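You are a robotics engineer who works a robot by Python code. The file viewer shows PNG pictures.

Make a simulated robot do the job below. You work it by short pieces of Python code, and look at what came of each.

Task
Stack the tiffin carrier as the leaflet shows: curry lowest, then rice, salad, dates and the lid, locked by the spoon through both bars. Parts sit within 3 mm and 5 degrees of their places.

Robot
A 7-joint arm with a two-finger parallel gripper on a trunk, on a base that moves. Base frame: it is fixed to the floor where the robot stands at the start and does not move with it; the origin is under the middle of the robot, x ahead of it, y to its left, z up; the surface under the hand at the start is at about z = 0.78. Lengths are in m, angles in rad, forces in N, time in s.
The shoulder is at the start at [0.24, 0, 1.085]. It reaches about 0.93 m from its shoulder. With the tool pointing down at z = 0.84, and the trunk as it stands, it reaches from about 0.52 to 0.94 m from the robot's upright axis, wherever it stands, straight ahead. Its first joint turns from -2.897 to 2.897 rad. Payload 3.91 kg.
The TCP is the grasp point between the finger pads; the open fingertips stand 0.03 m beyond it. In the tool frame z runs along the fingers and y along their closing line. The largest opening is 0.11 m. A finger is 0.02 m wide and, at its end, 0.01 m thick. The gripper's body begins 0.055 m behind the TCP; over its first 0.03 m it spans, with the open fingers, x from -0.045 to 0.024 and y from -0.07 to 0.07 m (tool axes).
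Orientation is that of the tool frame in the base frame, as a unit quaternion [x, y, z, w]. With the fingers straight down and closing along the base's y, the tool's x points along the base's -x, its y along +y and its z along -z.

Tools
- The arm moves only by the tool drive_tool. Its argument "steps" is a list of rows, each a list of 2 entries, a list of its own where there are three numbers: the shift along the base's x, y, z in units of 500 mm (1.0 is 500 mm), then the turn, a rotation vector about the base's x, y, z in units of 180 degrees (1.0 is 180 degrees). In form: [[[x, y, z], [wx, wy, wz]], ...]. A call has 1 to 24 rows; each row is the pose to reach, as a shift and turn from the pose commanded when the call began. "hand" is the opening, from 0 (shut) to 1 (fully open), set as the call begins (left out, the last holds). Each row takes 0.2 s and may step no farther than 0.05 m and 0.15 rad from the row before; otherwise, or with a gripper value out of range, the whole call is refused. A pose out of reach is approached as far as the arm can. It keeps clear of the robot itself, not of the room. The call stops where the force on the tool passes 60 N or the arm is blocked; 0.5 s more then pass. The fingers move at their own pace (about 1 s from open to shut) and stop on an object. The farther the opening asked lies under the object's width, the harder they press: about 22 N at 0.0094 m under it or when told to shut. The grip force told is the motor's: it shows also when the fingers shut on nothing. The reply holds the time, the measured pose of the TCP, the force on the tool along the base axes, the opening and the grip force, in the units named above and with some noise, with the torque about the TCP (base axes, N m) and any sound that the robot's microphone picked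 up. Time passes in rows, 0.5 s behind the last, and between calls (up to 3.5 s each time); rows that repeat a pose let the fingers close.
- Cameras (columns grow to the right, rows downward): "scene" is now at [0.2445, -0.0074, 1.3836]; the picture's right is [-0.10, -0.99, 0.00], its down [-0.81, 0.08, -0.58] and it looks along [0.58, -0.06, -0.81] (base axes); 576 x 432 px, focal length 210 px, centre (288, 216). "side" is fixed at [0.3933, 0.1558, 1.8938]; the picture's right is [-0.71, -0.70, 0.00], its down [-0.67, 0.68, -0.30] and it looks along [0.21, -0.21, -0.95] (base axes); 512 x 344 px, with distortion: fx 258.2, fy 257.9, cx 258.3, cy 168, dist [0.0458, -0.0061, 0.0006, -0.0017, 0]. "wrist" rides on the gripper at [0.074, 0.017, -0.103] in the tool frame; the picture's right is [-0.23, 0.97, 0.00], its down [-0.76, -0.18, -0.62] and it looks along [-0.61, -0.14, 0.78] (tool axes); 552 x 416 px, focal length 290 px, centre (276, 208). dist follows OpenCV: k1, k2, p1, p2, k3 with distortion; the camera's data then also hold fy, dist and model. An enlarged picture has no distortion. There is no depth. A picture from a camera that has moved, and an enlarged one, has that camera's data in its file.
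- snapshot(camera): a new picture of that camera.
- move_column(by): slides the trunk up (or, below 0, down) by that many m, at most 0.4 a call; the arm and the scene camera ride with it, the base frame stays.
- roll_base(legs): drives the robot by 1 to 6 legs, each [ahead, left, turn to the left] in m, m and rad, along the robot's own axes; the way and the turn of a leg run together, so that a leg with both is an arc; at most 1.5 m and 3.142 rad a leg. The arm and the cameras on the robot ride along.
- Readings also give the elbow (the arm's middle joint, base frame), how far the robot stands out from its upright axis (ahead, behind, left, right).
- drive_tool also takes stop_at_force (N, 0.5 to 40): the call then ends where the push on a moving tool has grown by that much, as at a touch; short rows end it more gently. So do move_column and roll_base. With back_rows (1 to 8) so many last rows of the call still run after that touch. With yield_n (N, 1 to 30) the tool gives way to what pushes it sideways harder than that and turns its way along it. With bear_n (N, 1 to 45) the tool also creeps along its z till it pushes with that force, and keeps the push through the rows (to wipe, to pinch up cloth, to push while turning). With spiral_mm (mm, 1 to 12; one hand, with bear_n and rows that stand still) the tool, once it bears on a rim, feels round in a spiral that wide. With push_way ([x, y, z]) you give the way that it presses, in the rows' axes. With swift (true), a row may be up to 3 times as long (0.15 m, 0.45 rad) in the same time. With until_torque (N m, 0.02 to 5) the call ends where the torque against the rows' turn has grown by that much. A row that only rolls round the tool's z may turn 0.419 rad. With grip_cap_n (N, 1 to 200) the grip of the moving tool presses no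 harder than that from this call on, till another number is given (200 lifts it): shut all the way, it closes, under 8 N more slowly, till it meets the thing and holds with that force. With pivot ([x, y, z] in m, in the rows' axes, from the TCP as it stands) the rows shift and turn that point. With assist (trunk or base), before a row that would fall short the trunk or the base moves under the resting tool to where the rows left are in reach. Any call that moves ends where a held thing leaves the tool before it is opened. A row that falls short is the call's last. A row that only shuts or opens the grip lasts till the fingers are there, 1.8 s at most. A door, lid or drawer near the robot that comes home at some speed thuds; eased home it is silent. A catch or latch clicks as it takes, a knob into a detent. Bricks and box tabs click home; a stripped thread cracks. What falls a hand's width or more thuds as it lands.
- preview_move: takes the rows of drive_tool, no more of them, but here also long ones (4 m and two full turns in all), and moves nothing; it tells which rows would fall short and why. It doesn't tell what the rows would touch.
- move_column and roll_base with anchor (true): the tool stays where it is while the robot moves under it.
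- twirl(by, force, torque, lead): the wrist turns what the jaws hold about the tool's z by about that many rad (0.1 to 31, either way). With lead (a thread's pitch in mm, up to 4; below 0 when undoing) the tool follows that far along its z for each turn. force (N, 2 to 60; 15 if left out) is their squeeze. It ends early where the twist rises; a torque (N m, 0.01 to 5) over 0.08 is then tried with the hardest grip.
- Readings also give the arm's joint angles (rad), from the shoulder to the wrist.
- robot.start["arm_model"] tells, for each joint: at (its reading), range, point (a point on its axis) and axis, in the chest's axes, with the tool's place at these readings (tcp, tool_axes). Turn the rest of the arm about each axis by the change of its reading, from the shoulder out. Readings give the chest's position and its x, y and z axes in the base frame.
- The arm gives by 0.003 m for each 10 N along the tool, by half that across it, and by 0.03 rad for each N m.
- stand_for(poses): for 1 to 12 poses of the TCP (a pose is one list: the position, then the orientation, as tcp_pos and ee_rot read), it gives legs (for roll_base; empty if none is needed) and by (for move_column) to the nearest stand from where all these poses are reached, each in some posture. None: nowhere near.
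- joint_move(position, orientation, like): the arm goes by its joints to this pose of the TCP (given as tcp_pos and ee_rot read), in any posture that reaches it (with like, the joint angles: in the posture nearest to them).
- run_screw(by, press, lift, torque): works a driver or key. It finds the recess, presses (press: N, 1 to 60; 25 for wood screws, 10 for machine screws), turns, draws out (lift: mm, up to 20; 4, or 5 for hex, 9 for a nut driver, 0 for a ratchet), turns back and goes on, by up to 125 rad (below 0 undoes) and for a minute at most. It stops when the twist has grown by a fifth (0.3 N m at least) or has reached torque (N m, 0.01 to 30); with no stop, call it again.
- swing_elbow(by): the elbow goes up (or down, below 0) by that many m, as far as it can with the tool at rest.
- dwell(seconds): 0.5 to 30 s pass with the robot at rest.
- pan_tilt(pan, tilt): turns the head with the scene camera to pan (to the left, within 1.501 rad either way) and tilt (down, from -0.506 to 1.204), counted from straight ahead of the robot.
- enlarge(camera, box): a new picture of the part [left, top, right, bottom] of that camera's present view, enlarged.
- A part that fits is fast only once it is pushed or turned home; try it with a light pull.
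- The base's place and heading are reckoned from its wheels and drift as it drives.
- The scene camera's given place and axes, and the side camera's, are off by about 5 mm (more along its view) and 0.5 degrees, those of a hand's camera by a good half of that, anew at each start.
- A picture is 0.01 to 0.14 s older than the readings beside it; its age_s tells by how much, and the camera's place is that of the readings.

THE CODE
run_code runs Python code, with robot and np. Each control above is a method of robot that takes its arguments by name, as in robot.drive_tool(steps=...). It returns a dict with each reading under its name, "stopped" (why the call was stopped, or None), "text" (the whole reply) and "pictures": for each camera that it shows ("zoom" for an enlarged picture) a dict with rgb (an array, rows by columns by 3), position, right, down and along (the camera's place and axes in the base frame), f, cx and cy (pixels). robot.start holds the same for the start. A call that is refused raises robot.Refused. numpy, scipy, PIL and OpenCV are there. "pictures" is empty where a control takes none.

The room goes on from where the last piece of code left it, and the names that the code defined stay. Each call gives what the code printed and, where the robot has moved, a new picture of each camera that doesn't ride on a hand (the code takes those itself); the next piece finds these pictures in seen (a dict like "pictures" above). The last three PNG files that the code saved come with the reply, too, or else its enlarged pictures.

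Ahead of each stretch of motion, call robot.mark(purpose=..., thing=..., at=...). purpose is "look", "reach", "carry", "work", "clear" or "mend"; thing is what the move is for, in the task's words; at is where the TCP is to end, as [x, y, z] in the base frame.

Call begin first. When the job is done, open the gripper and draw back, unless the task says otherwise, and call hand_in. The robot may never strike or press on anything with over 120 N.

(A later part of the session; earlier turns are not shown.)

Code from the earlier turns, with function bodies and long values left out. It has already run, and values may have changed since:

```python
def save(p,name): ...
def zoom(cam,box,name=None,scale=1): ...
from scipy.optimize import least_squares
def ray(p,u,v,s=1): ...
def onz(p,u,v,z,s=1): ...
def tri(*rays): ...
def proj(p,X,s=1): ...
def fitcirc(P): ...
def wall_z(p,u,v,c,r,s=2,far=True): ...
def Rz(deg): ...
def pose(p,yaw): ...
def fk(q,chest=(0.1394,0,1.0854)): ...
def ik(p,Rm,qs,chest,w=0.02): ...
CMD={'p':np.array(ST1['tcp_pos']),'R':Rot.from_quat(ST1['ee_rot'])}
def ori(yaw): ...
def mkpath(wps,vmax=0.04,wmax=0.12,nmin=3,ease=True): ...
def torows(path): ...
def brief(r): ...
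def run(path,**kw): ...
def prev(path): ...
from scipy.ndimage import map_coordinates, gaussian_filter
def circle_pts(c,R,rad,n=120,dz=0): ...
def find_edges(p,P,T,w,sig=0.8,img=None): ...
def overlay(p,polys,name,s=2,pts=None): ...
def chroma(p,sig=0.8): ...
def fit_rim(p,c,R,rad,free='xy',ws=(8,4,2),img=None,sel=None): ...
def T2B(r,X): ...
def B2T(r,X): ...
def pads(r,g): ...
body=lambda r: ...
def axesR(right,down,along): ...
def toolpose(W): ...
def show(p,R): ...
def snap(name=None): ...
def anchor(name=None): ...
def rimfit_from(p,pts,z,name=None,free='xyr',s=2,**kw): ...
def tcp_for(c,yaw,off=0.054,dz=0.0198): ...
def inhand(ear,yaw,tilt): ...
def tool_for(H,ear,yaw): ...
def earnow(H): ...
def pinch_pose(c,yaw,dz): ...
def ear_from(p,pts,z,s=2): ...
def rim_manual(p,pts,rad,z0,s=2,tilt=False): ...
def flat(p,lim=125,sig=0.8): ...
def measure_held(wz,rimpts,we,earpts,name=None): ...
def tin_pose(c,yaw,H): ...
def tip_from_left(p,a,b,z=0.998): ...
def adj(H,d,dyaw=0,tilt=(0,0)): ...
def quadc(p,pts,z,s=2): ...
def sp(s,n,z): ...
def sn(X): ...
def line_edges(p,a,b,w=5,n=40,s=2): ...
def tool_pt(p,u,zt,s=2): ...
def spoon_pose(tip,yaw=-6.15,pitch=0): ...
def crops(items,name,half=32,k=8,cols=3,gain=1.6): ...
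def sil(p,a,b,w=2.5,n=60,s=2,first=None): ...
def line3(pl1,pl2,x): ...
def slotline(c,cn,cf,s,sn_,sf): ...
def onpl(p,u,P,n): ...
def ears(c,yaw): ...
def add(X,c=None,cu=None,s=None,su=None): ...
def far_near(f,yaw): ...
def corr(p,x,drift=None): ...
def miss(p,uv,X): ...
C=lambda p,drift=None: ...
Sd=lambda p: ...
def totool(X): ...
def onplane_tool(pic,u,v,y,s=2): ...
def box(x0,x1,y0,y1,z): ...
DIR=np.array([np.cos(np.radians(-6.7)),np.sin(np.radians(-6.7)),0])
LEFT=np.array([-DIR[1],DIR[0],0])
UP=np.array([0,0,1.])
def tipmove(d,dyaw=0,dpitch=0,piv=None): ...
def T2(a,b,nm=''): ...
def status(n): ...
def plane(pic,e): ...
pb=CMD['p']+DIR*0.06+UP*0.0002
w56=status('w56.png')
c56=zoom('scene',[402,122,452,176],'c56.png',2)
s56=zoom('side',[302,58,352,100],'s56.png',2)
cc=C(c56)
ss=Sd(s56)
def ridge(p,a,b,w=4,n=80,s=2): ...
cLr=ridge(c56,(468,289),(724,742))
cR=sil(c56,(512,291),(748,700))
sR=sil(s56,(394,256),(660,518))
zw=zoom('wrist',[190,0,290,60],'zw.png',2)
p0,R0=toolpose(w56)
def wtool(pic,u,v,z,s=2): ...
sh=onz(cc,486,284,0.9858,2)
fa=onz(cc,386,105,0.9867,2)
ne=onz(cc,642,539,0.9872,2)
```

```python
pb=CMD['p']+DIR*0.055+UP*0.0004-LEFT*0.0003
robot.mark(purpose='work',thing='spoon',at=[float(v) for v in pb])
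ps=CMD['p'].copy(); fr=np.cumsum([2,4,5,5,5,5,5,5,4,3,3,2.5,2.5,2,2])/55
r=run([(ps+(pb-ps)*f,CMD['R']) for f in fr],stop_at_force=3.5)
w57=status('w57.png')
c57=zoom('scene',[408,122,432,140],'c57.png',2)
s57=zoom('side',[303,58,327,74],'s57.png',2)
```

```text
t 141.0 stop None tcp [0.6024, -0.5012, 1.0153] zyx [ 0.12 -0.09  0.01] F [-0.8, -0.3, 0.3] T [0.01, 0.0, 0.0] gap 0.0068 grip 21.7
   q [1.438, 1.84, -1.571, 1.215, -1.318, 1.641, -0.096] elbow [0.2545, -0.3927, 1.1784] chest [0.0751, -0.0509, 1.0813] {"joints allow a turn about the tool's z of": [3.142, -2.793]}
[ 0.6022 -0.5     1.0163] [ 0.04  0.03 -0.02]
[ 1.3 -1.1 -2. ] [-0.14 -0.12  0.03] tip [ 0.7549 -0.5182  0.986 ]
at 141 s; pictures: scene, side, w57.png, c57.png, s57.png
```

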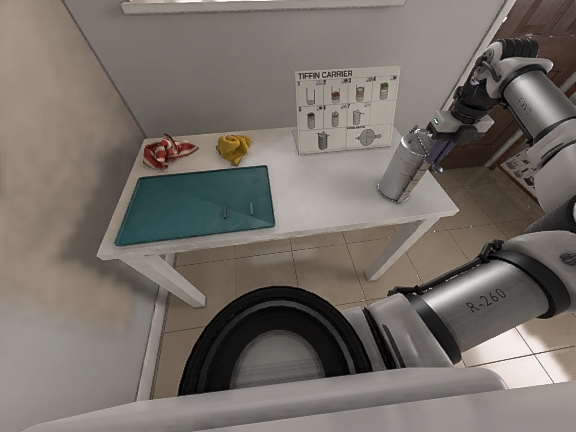

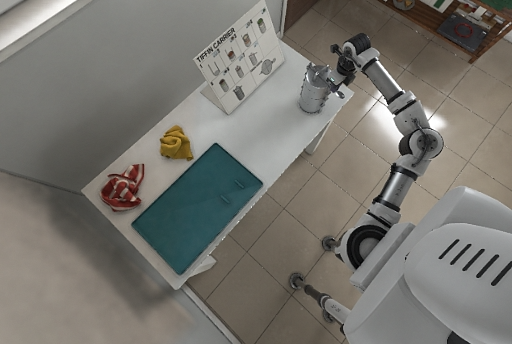

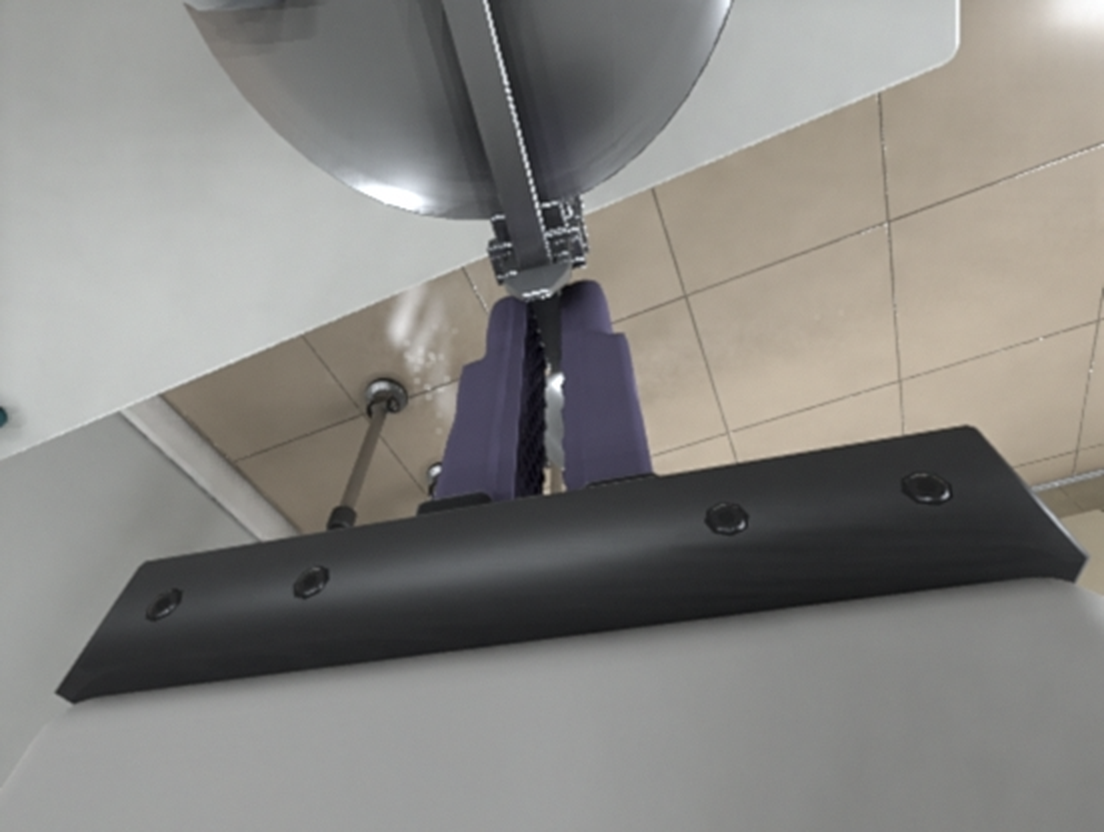

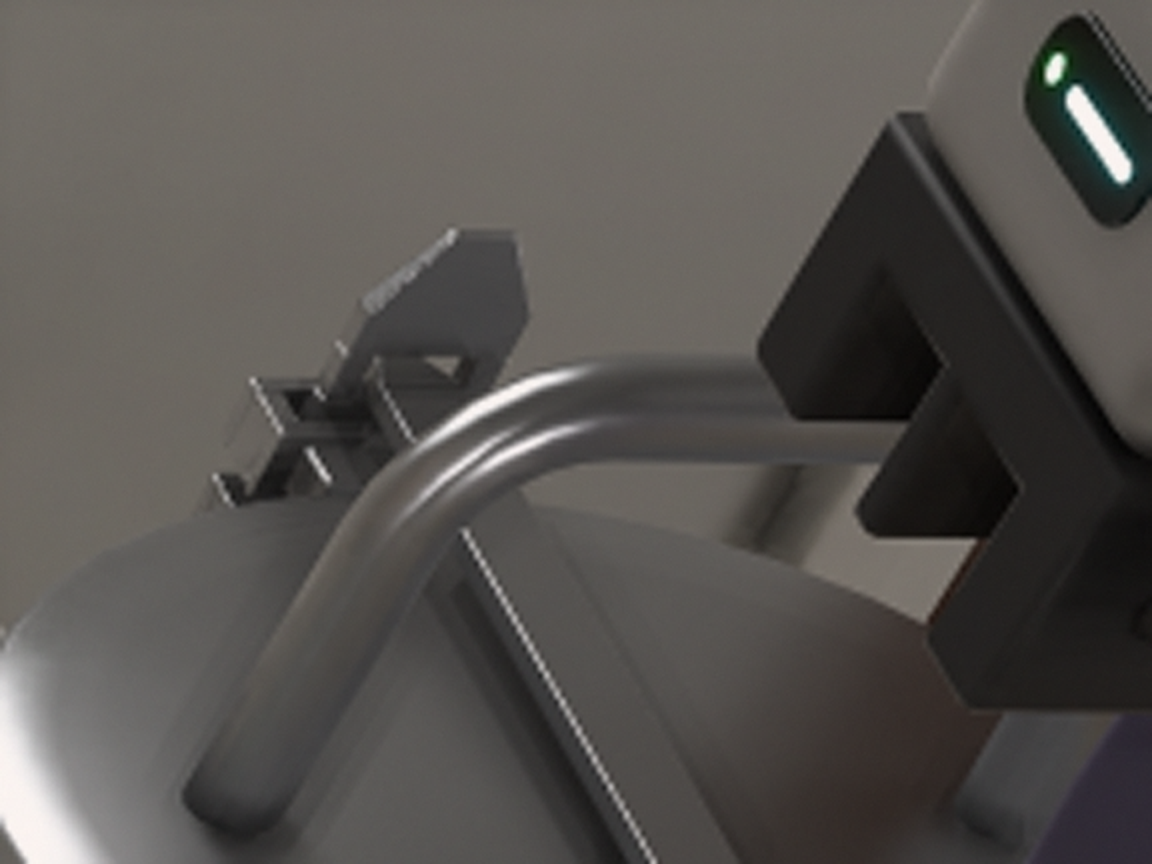

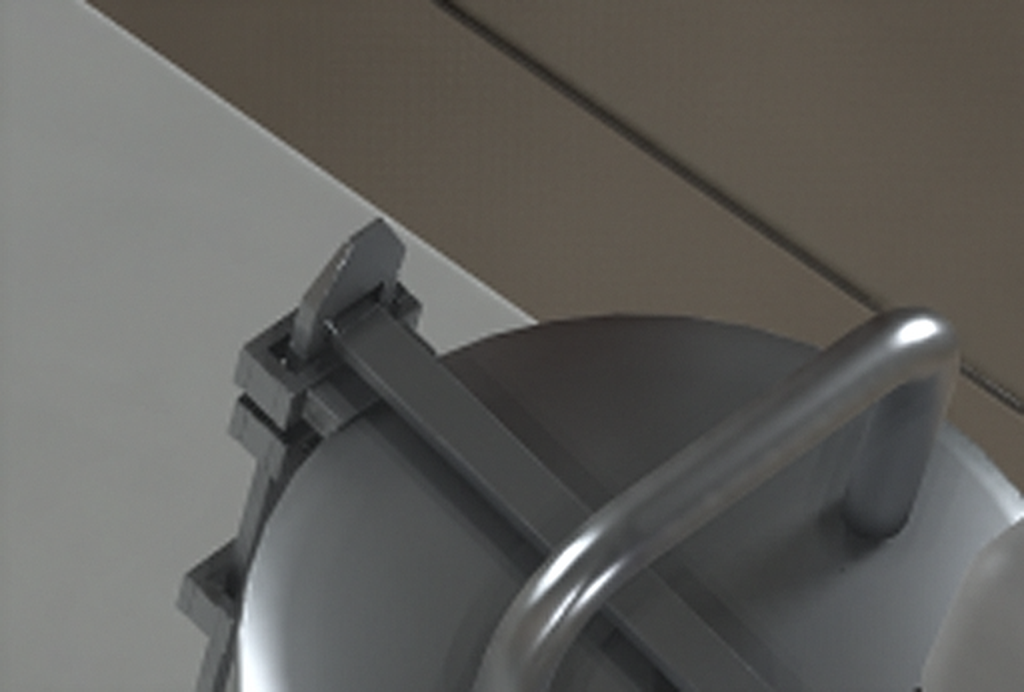

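```python
robot.mark(purpose='clear',thing='spoon',at=[float(v) for v in CMD['p']])
r=run([(CMD['p'],CMD['R'])],hand=0.38)
w58=status('w58.png')
c58=zoom('scene',[408,122,456,176],'c58.png',2)
s58=zoom('side',[302,58,356,102],'s58.png',2)
```

```text
t 141.7 stop None tcp [0.6025, -0.5017, 1.0153] zyx [ 0.12 -0.09  0.01] F [0.4, -0.1, 0.1] T [-0.01, -0.01, -0.01] gap 0.0418 grip 0.1
   q [1.436, 1.84, -1.571, 1.213, -1.319, 1.641, -0.096] elbow [0.2555, -0.3931, 1.177] chest [0.0751, -0.0509, 1.0813] {'mean force': [0.07, 0.39, -0.01], "joints allow a turn about the tool's z of": [3.142, -2.793]}
[ 0.6022 -0.5005  1.0162] [ 0.04  0.03 -0.02]
[ 1.3 -1.6 -2.1] [-0.14 -0.12  0.03] tip [ 0.7549 -0.5187  0.9859]
at 142 s; pictures: scene, side, w58.png, c58.png, s58.png
```

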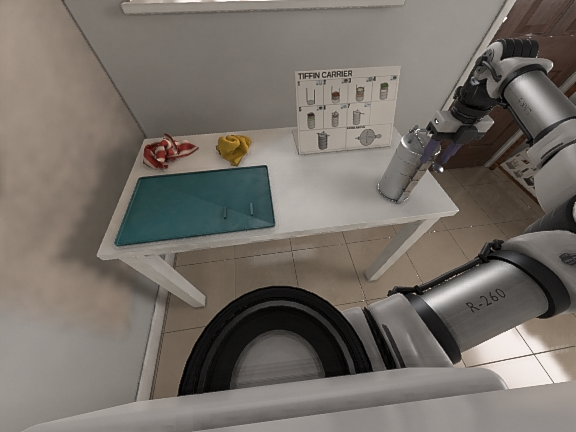

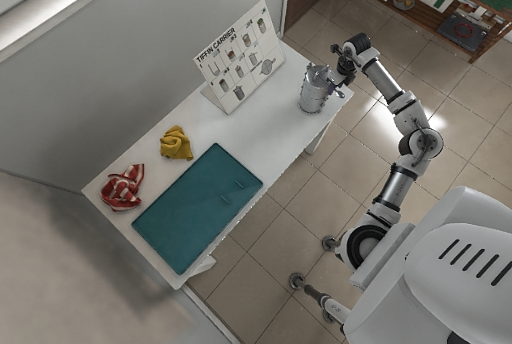

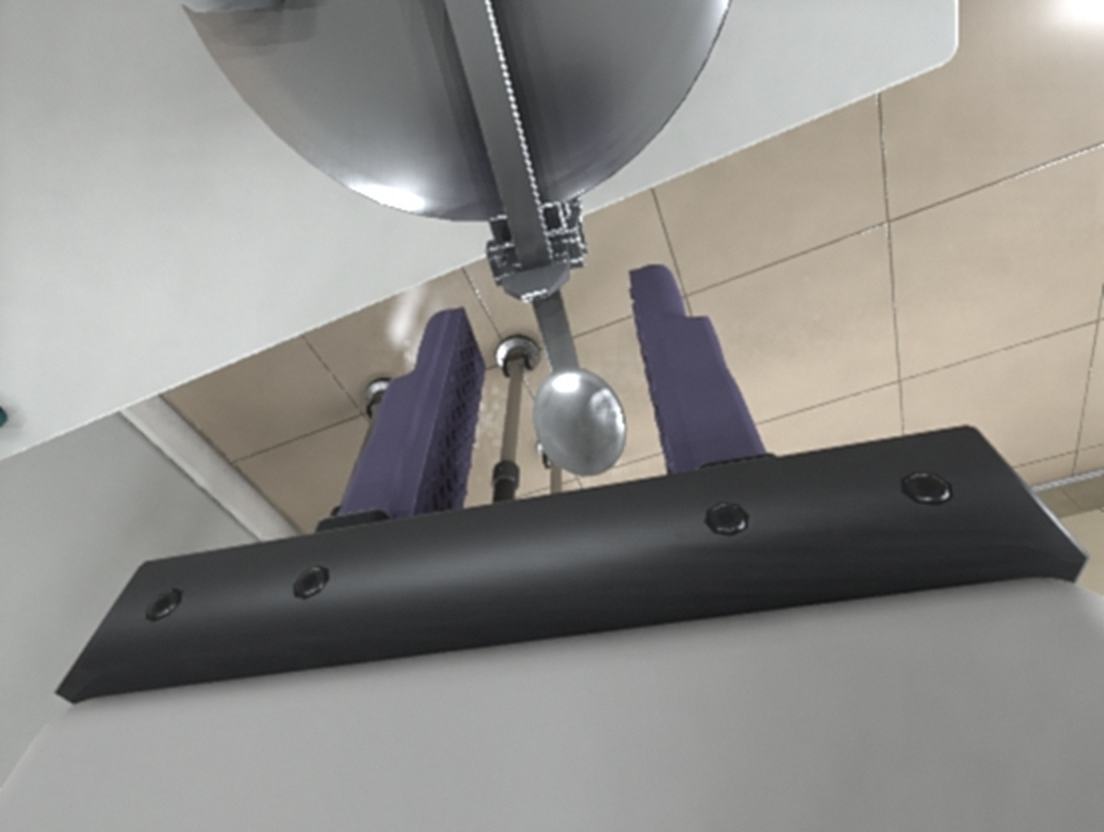

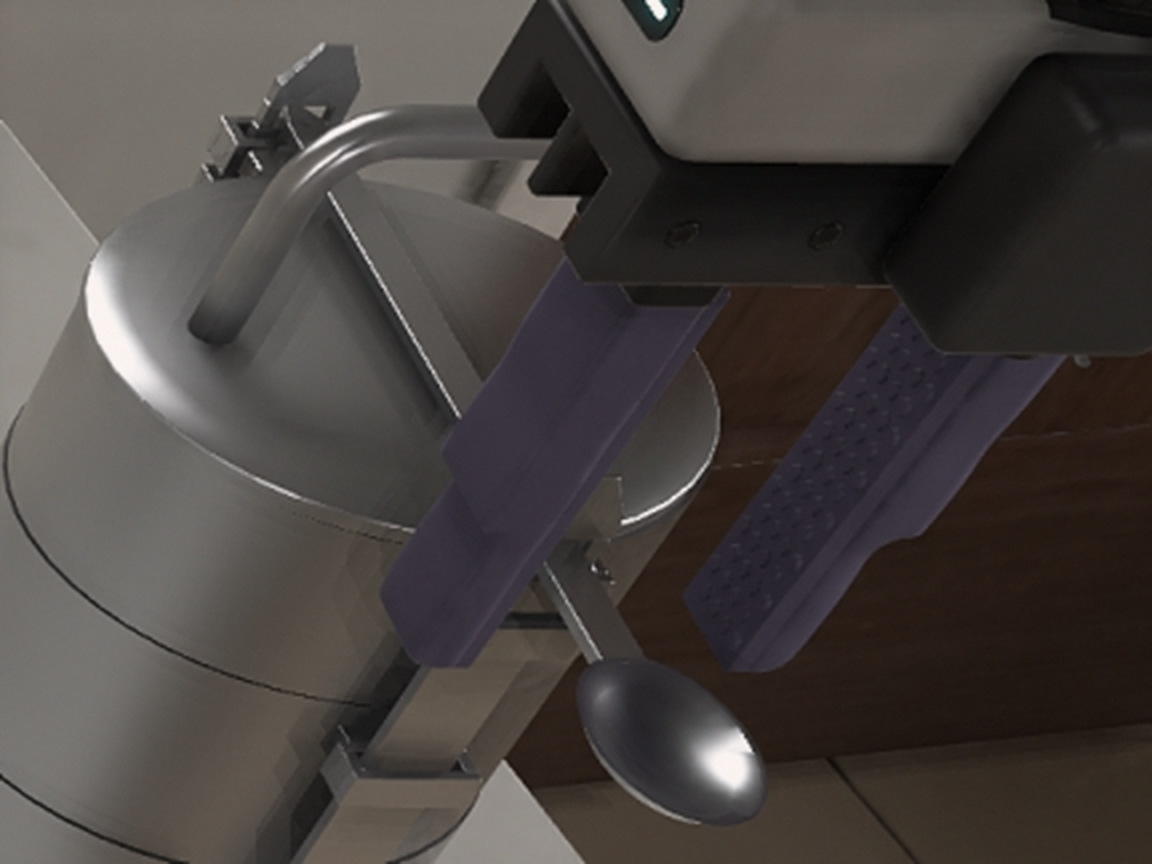

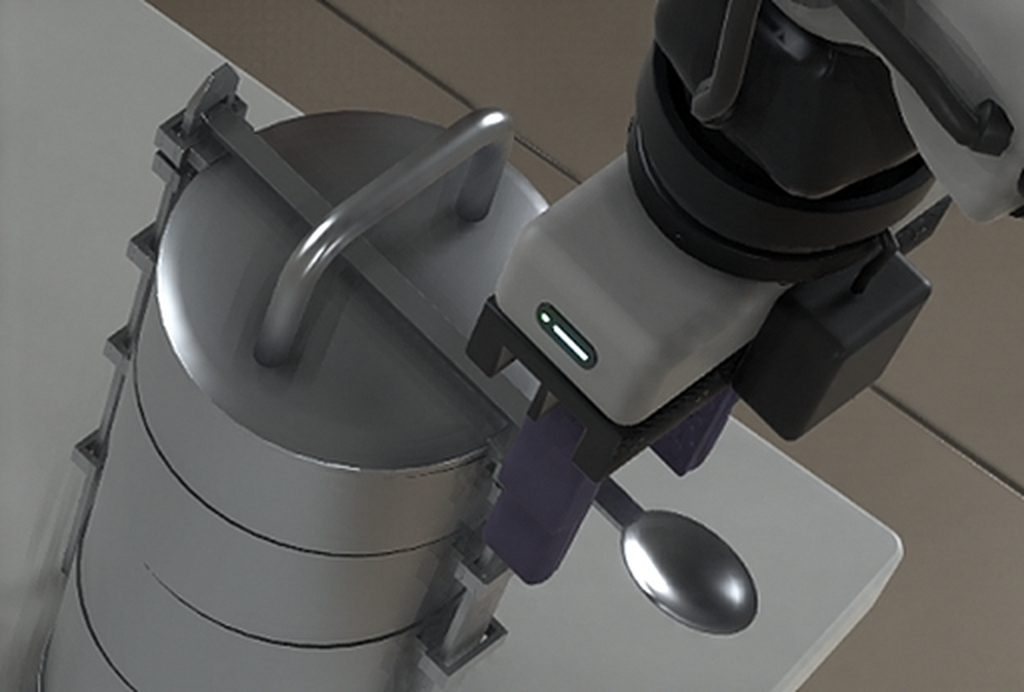

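```python
p0,R0=toolpose(w58)
for z in (0.028,0.031,0.034): print(z,'end',wtool(w58,594,474,z).round(4),'L',wtool(w58,534,430,z).round(4),'R',wtool(w58,626,415,z).round(4),'junction',wtool(w58,565,370,z-.0015).round(4))
be=wtool(w58,594,474,0.031); assert -0.06<be[0]<-0.045
pb=CMD['p']-DIR*0.073-UP*0.006-LEFT*0.0015
robot.mark(purpose='reach',thing='spoon',at=[float(v) for v in pb])
r=run(mkpath([(pb,CMD['R'])],vmax=0.018))
w59=status('w59.png')
```

```text
0.028 end [-0.0534  0.0011  0.028 ] L [-0.0317 -0.0128  0.028 ] R [-0.0323  0.0144  0.028 ] junction [-0.012   0.0008  0.0265]
0.031 end [-0.0563  0.0007  0.031 ] L [-0.0341 -0.0135  0.031 ] R [-0.0347  0.0143  0.031 ] junction [-0.014   0.0004  0.0295]
0.034 end [-0.0592  0.0004  0.034 ] L [-0.0365 -0.0142  0.034 ] R [-0.0371  0.0143  0.034 ] junction [-0.016   0.      0.0325]
t 143.4 stop None tcp [0.531, -0.4967, 1.0101] zyx [ 0.08 -0.13  0.03] F [0.5, 0.9, 0.4] T [0.01, 0.01, 0.04] gap 0.0418 grip 0.2
   q [1.66, 1.848, -1.529, 1.475, -1.3, 1.613, -0.054] elbow [0.1805, -0.4013, 1.1809] chest [0.0752, -0.0509, 1.0813] {"joints allow a turn about the tool's z of": [1.745, -2.967]}
[ 0.5303 -0.4939  1.011 ] [ 0.09 -0.    0.05]
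[ 2.  -1.9 -1.3] [-0.09 -0.12  0.12] tip [ 0.683  -0.5117  0.9807]
at 143 s; pictures: scene, side, w59.png
```

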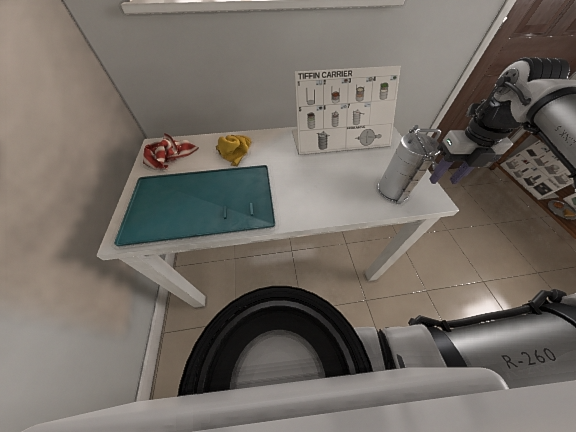

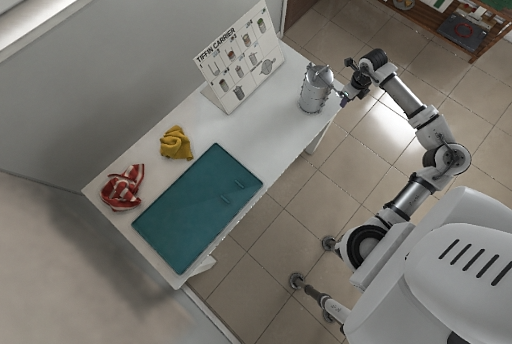

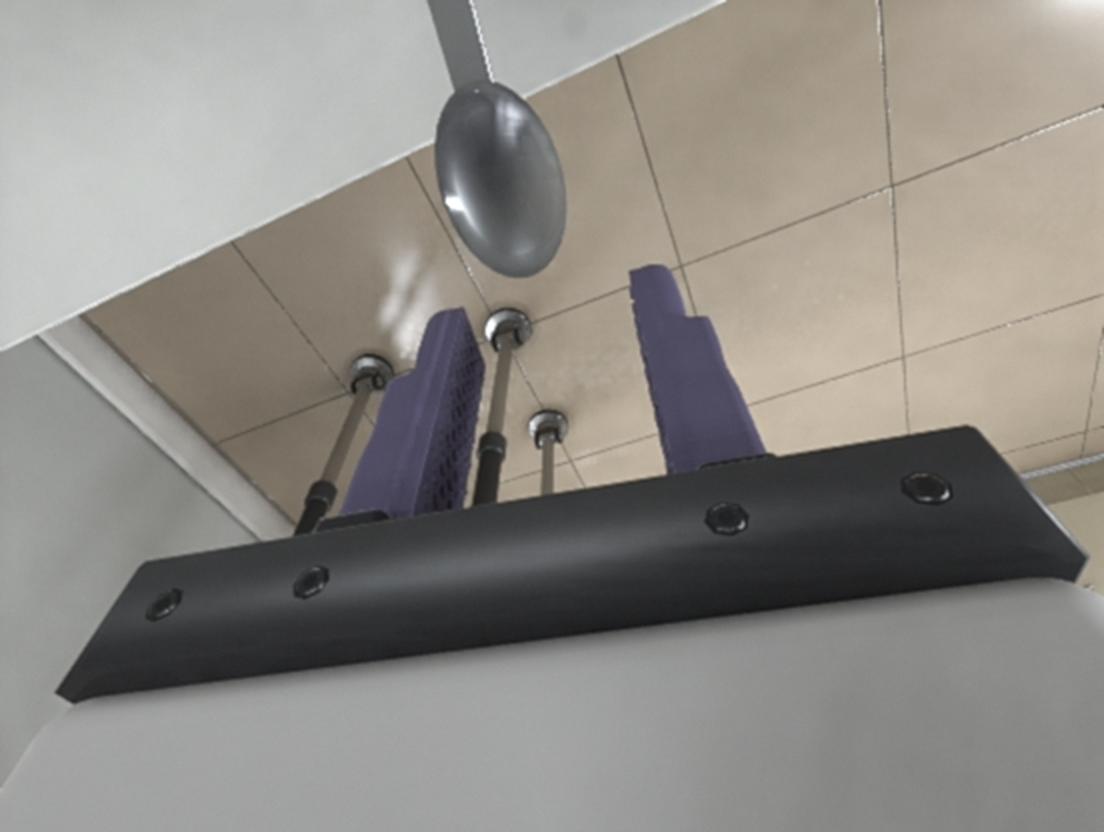

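```python
p0,R0=toolpose(w59)
X,res=tri(ray(w58,594,474,2),ray(w59,526,277,2)); print('bowl end',totool(X).round(4),res)
for z in (0.022,0.025): print(wtool(w59,526,277,z).round(4))
bar=toolpose(w56)[0]+toolpose(w56)[1].apply([0.0704,0,0.012]); print('bar',totool(bar).round(4))
adv=totool(bar)[0]-0.0455-0.010; print(adv); assert 0.030<adv<0.037
ps=CMD['p'].copy(); pb=ps+DIR*adv+LEFT*0.001
robot.mark(purpose='work',thing='spoon',at=[float(v) for v in pb])
fr=np.cumsum([0.4,0.8,1.3,2,3,4,4,4,4,4,3,2,1]); fr/=fr[-1]
r=run([(ps+(pb-ps)*f,CMD['R']) for f in fr],hand=0,stop_at_force=4)
w60=status('w60.png')
c60=zoom('scene',[408,120,456,174],'c60.png',2)
s60=zoom('side',[300,56,354,100],'s60.png',2)
```

```text
bowl end [ 0.0161 -0.0019  0.0273] [0.0008, 0.0008]
[ 0.0183 -0.0019  0.022 ]
[ 0.017  -0.0024  0.025 ]
bar [ 0.0894 -0.0013  0.0089]
0.033862912519475326
t 146.8 stop None tcp [0.5635, -0.497, 1.009] zyx [-0.01 -0.13 -0.01] F [-0.5, 0.3, 0.6] T [-0.03, -0.01, -0.01] gap 0.0002 grip 17.2
   q [1.564, 1.843, -1.552, 1.375, -1.309, 1.618, -0.061] elbow [0.2118, -0.3991, 1.1818] chest [0.0751, -0.0509, 1.0813] {"joints allow a turn about the tool's z of": [2.094, -2.967]}
[ 0.563  -0.4947  1.0082] [-0.01  0.11 -0.07]
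[ 1.   0.2 -4.1] [-0.16 -0.01  0.11] tip [ 0.7157 -0.5126  0.9776]
at 147 s; pictures: scene, side, w60.png, c60.png, s60.png
```

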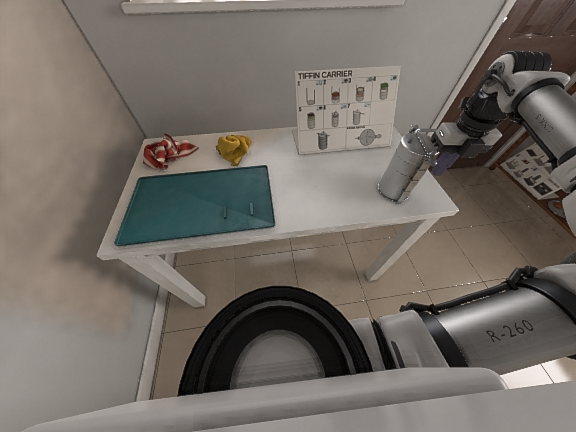

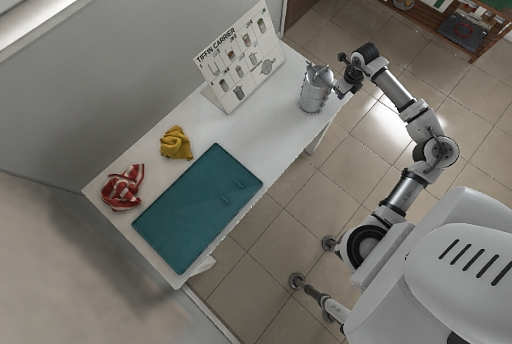

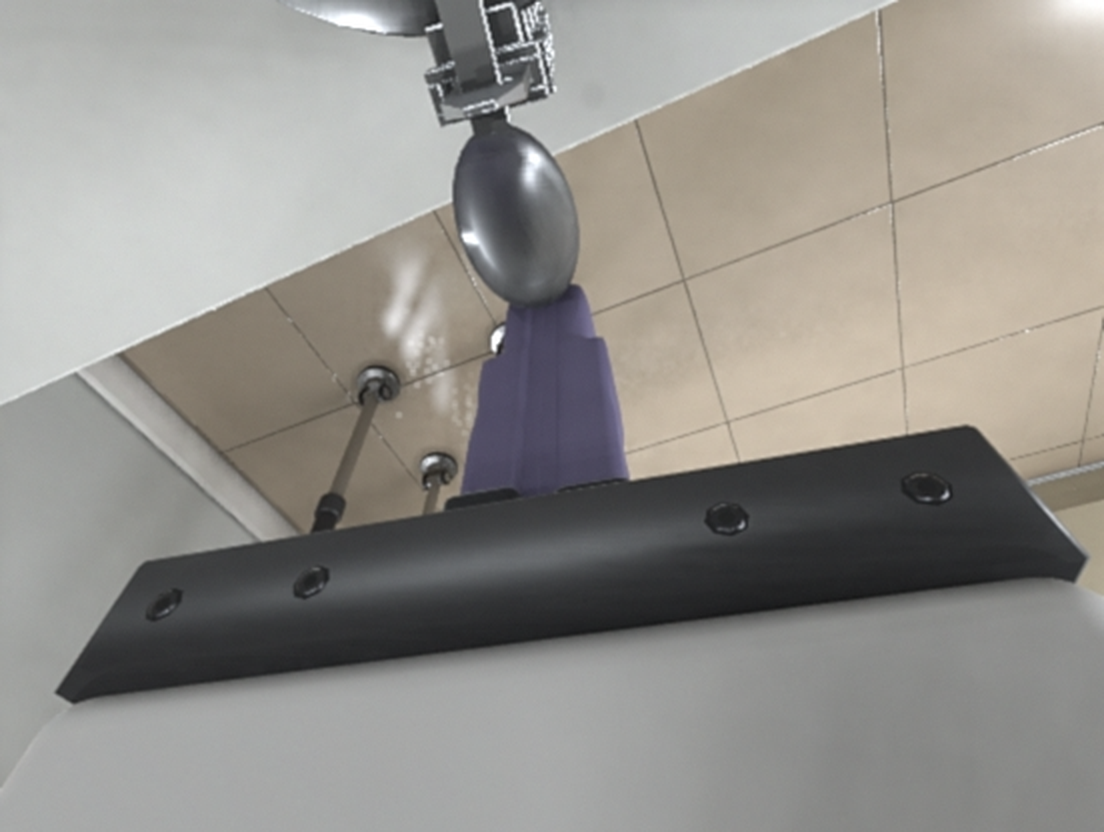

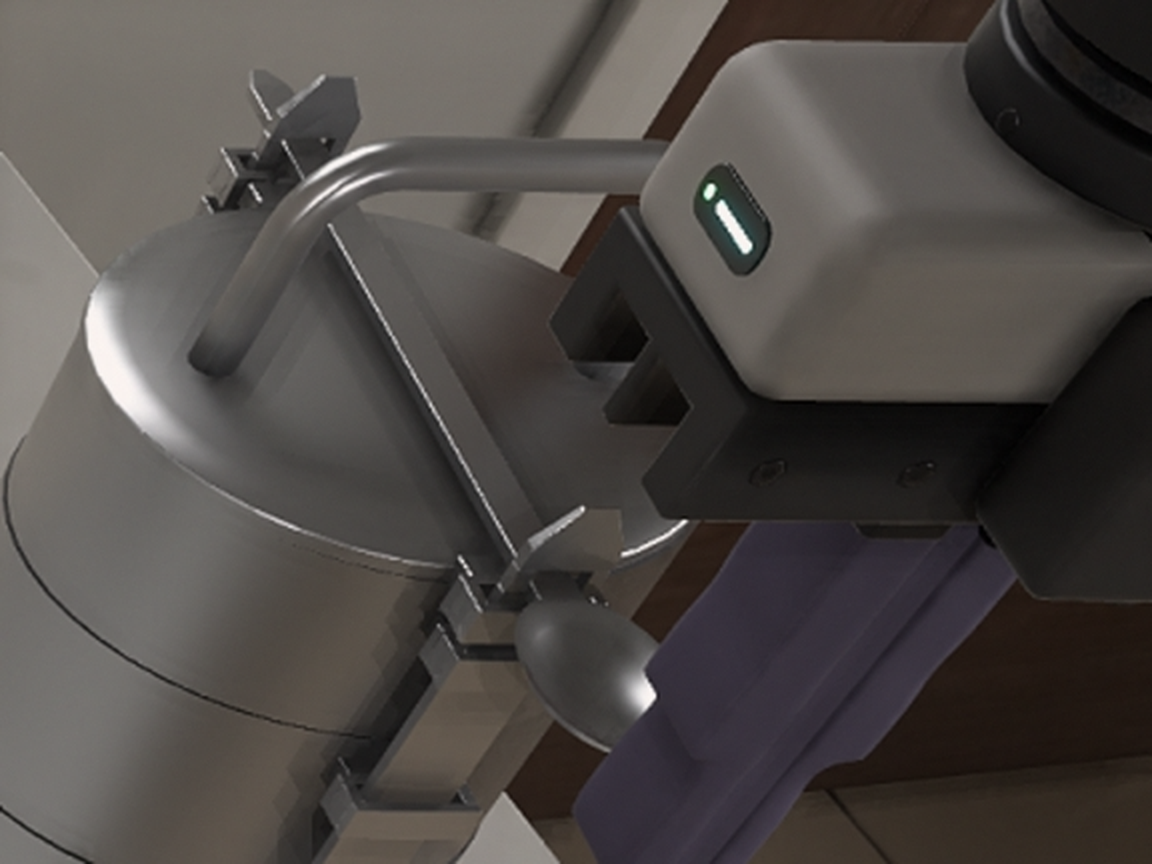

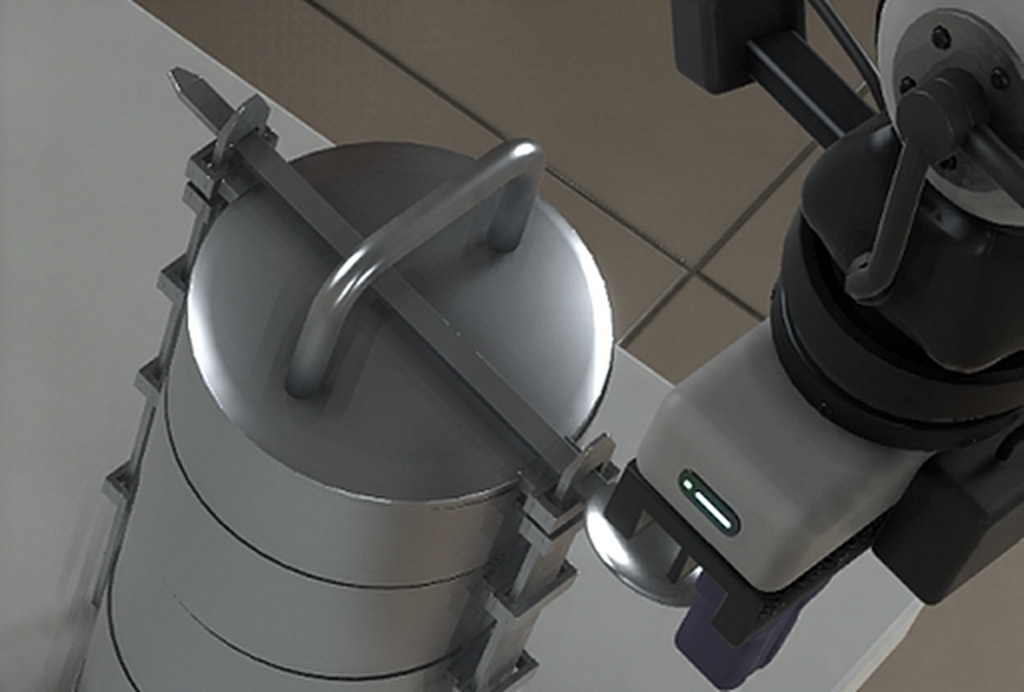

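```python
zw=zoom('wrist',[180,20,340,160],'zw.png',2)
sf=zoom('side',[302,57,326,73],'sf.png',2)
lf=zoom('scene',[350,122,390,152],'lf.png',2)
```

```text
at 147 s; pictures: zw.png, sf.png, lf.png
```

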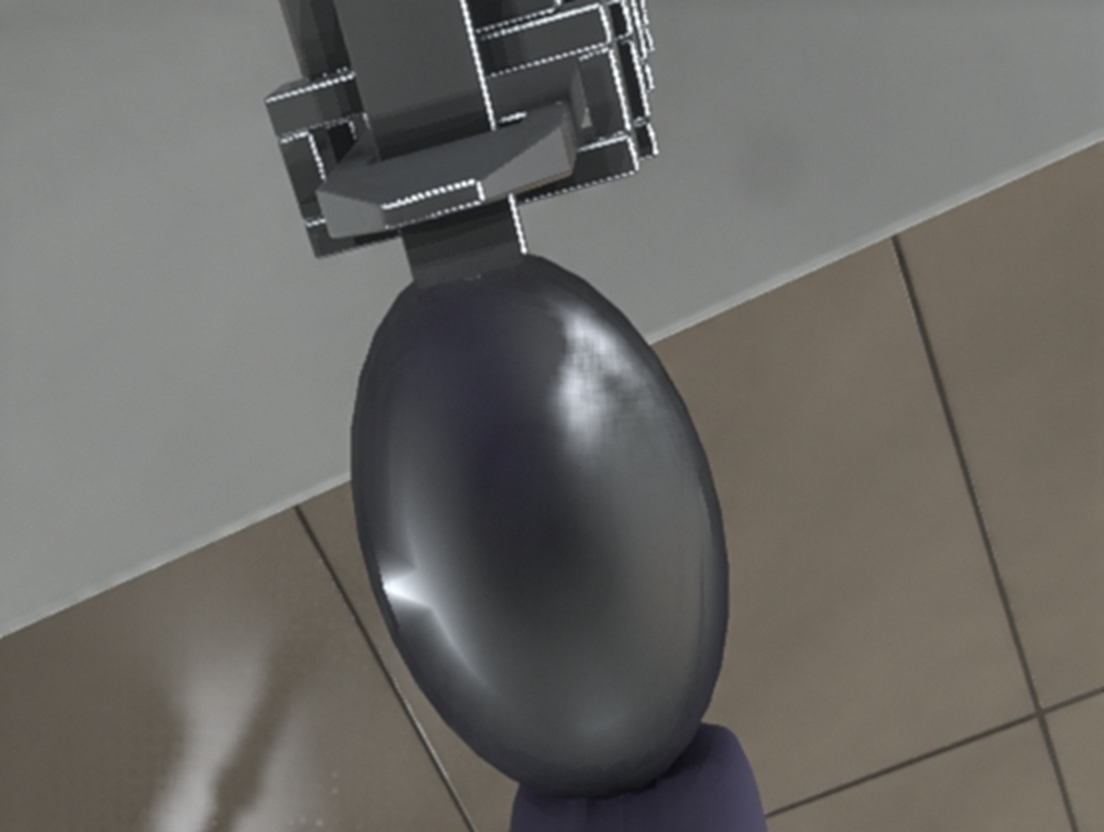

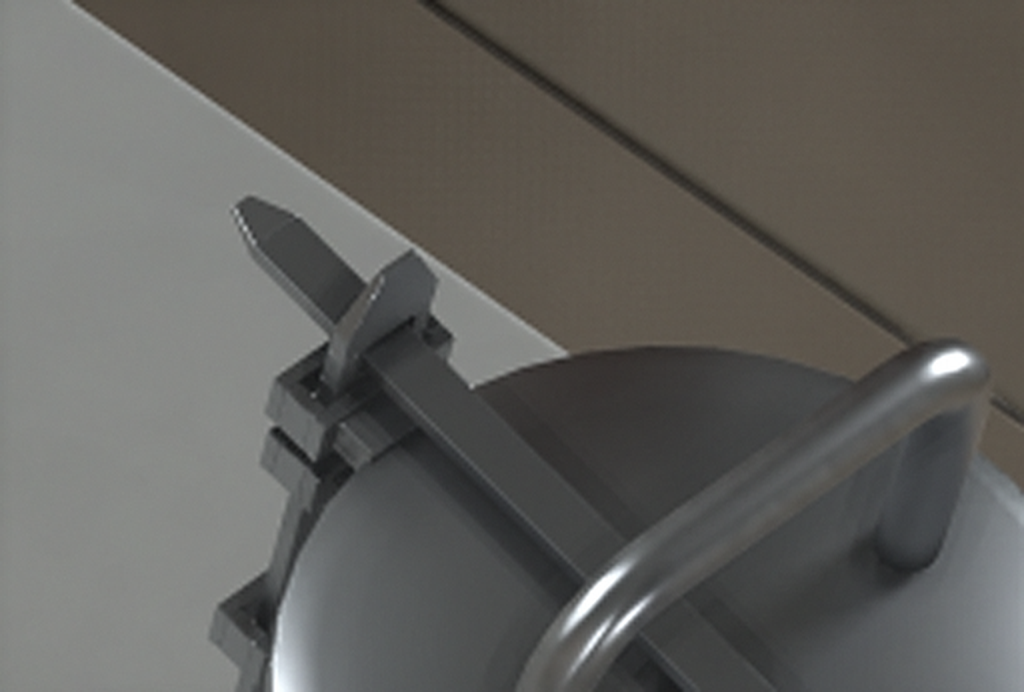

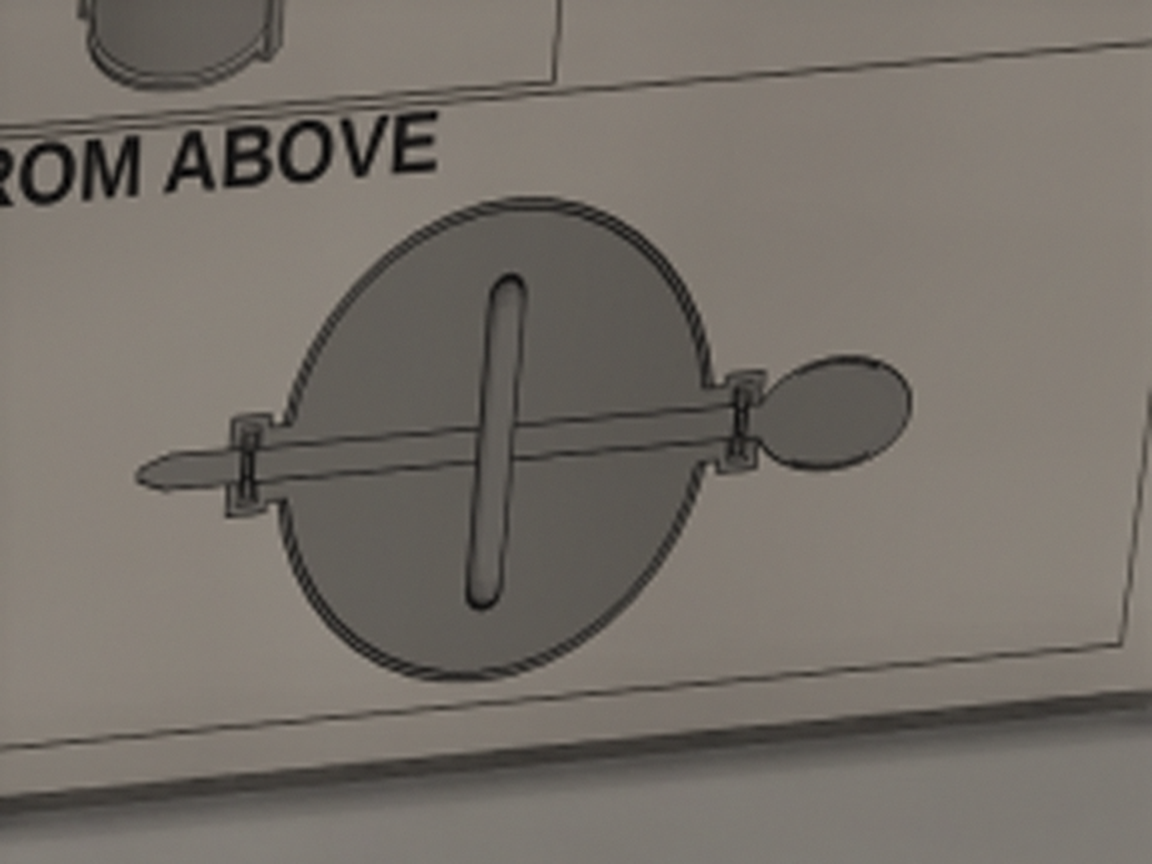

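```python
p0,R0=toolpose(w60)
for zt in (0.021,0.024):
    j=(wtool(zw,413,281,zt)+wtool(zw,526,255,zt))/2; e=(wtool(zw,316,258,zt+0.0045)+wtool(zw,638,171,zt+0.0045))/2; b=wtool(zw,433,205,zt-0.0155); en=wtool(zw,597,797,zt+0.0015)
    print(zt,'junction',j.round(4),'ear',e.round(4),'bar',b.round(4),'end',en.round(4),'width',np.linalg.norm(wtool(zw,316,258,zt+0.0045)-wtool(zw,638,171,zt+0.0045)).round(4),'bar-junction',round(b[0]-j[0],4),'bar-end',round(b[0]-en[0],4))
ss=Sd(sf); t=onz(ss,241,201,0.9848,2); f=onz(ss,391,332,0.9868,2); print('tip beyond far bar centre',(t-f)@DIR-0.00125)
# leaflet ratios
print('leaflet tip',(247-136)/(741-247)*131.4,'junction',(761-741)/(741-247)*131.4,'end',(911-741)/(741-247)*131.4)
```

```text
0.021 junction [ 0.0503 -0.0004  0.021 ] ear [0.0525 0.0003 0.0255] bar [0.0568 0.0008 0.0055] end [ 0.0098 -0.0019  0.0225] width 0.0227 bar-junction 0.0066 bar-end 0.0471
0.024 junction [ 0.0497 -0.0008  0.024 ] ear [ 0.052  -0.0001  0.0285] bar [0.0564 0.0003 0.0085] end [ 0.0082 -0.0024  0.0255] width 0.0232 bar-junction 0.0067 bar-end 0.0481
tip beyond far bar centre 0.027380487883452754
leaflet tip 29.525101214574903 junction 5.319838056680163 end 45.21862348178138
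at 147 s; pictures: none, as the robot has not moved
```

```python
ps=CMD['p'].copy(); pb=ps+DIR*0.0021
robot.mark(purpose='work',thing='spoon',at=[float(v) for v in pb])
r=run([(ps+(pb-ps)*f,CMD['R']) for f in (0.5,1.0)],stop_at_force=3)
w61=status(None)
zw=zoom('wrist',[180,20,340,160],'zw.png',2)
sf=zoom('side',[302,57,326,73],'sf.png',2)
```

```text
t 147.5 stop None tcp [0.5648, -0.4984, 1.0092] zyx [ 0.   -0.24  0.05] F [-0.4, -0.5, 0.0] T [0.02, 0.02, -0.01] gap 0.0002 grip 17.4
   q [1.557, 1.841, -1.553, 1.363, -1.311, 1.618, -0.066] elbow [0.2129, -0.3995, 1.1763] chest [0.0752, -0.0509, 1.0813] {"joints allow a turn about the tool's z of": [2.094, -2.967]}
[ 0.5643 -0.4967  1.0096] [-0.11 -0.05  0.05]
[ 0.2 -1.6 -2.7] [-0.11 -0.05  0.  ] tip [ 0.717  -0.5149  0.9791]
at 148 s; pictures: scene, side, zw.png, sf.png
```

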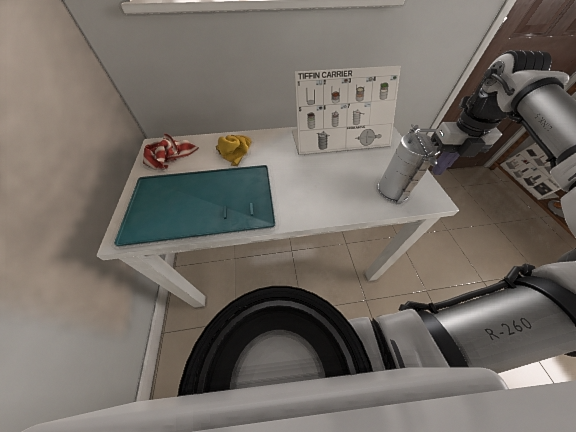

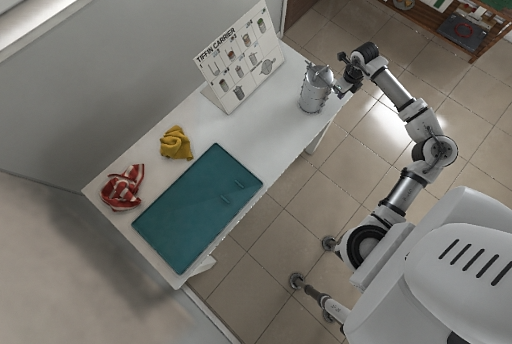

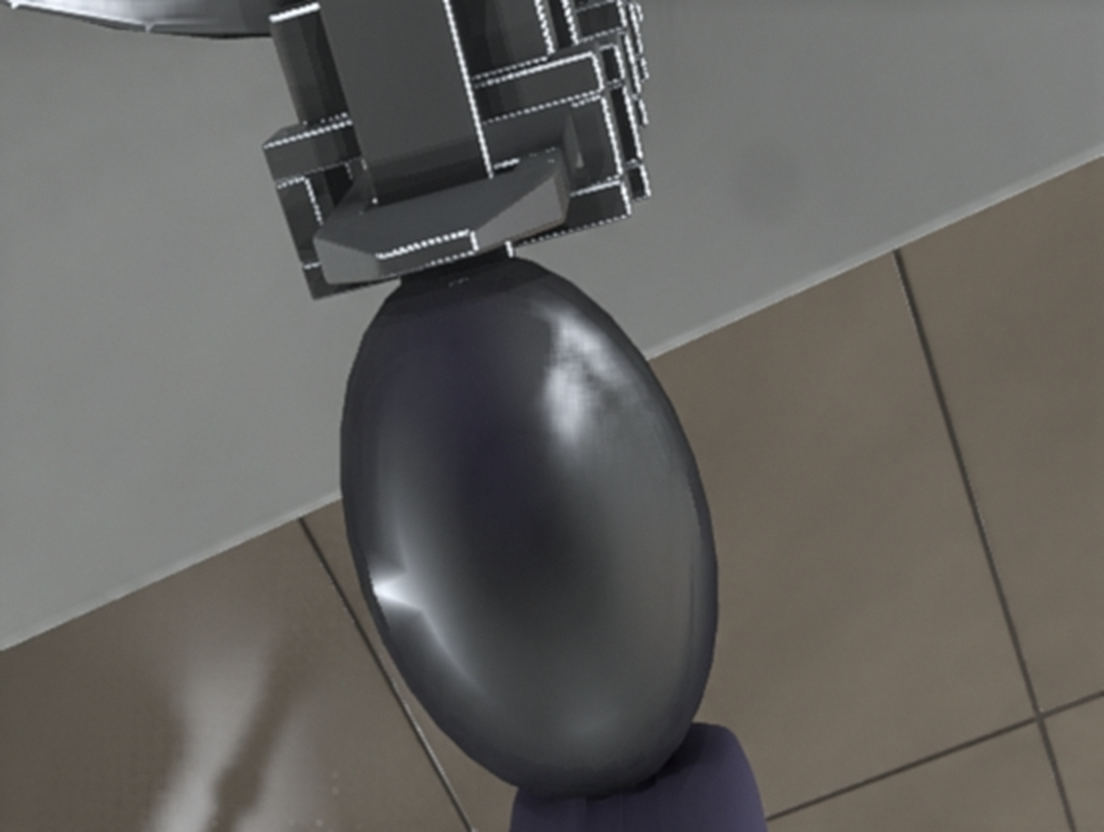

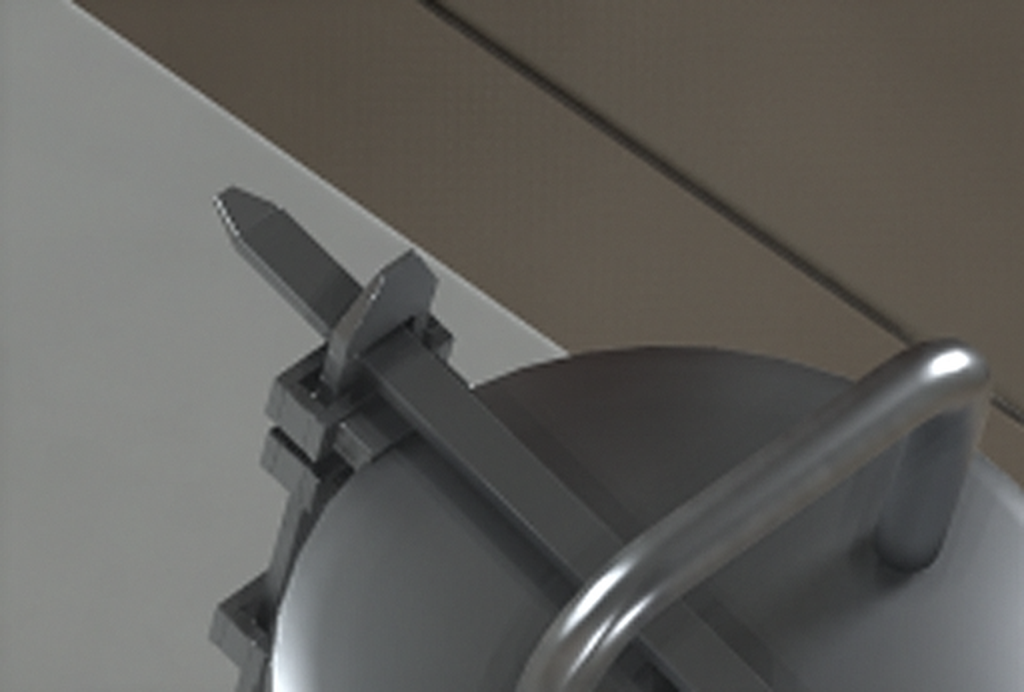

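```python
ps=CMD['p'].copy(); R=CMD['R']
pe=ps-DIR*0.10+UP*0.08
path=mkpath([(ps-DIR*0.035+UP*0.004,R),(pe,R)],vmax=0.028)
print(robot.preview_move(steps=torows(path))['text'][:300])
robot.mark(purpose='clear',thing='spoon',at=[float(v) for v in pe])
r=run(path,hand=1)
c62=zoom('scene',[374,118,458,206],'c62.png',2)
s62=zoom('side',[290,54,362,118],'s62.png',2)
cf=zoom('scene',[404,120,452,174],'cf.png',2)
```

```text
every row is in reach
t 149.4 stop None tcp [0.4666, -0.4868, 1.0888] zyx [-0.11 -0.12  0.06] F [-0.6, 0.9, 0.5] T [0.02, -0.03, 0.01] gap 0.1099 grip 0.0
   q [1.824, 1.95, -1.396, 1.557, -1.19, 1.717, -0.086] elbow [0.126, -0.3817, 1.221] chest [0.0753, -0.0509, 1.0813] {"joints allow a turn about the tool's z of": [0.175, -2.967]}
at 149 s; pictures: scene, side, c62.png, s62.png, cf.png
```

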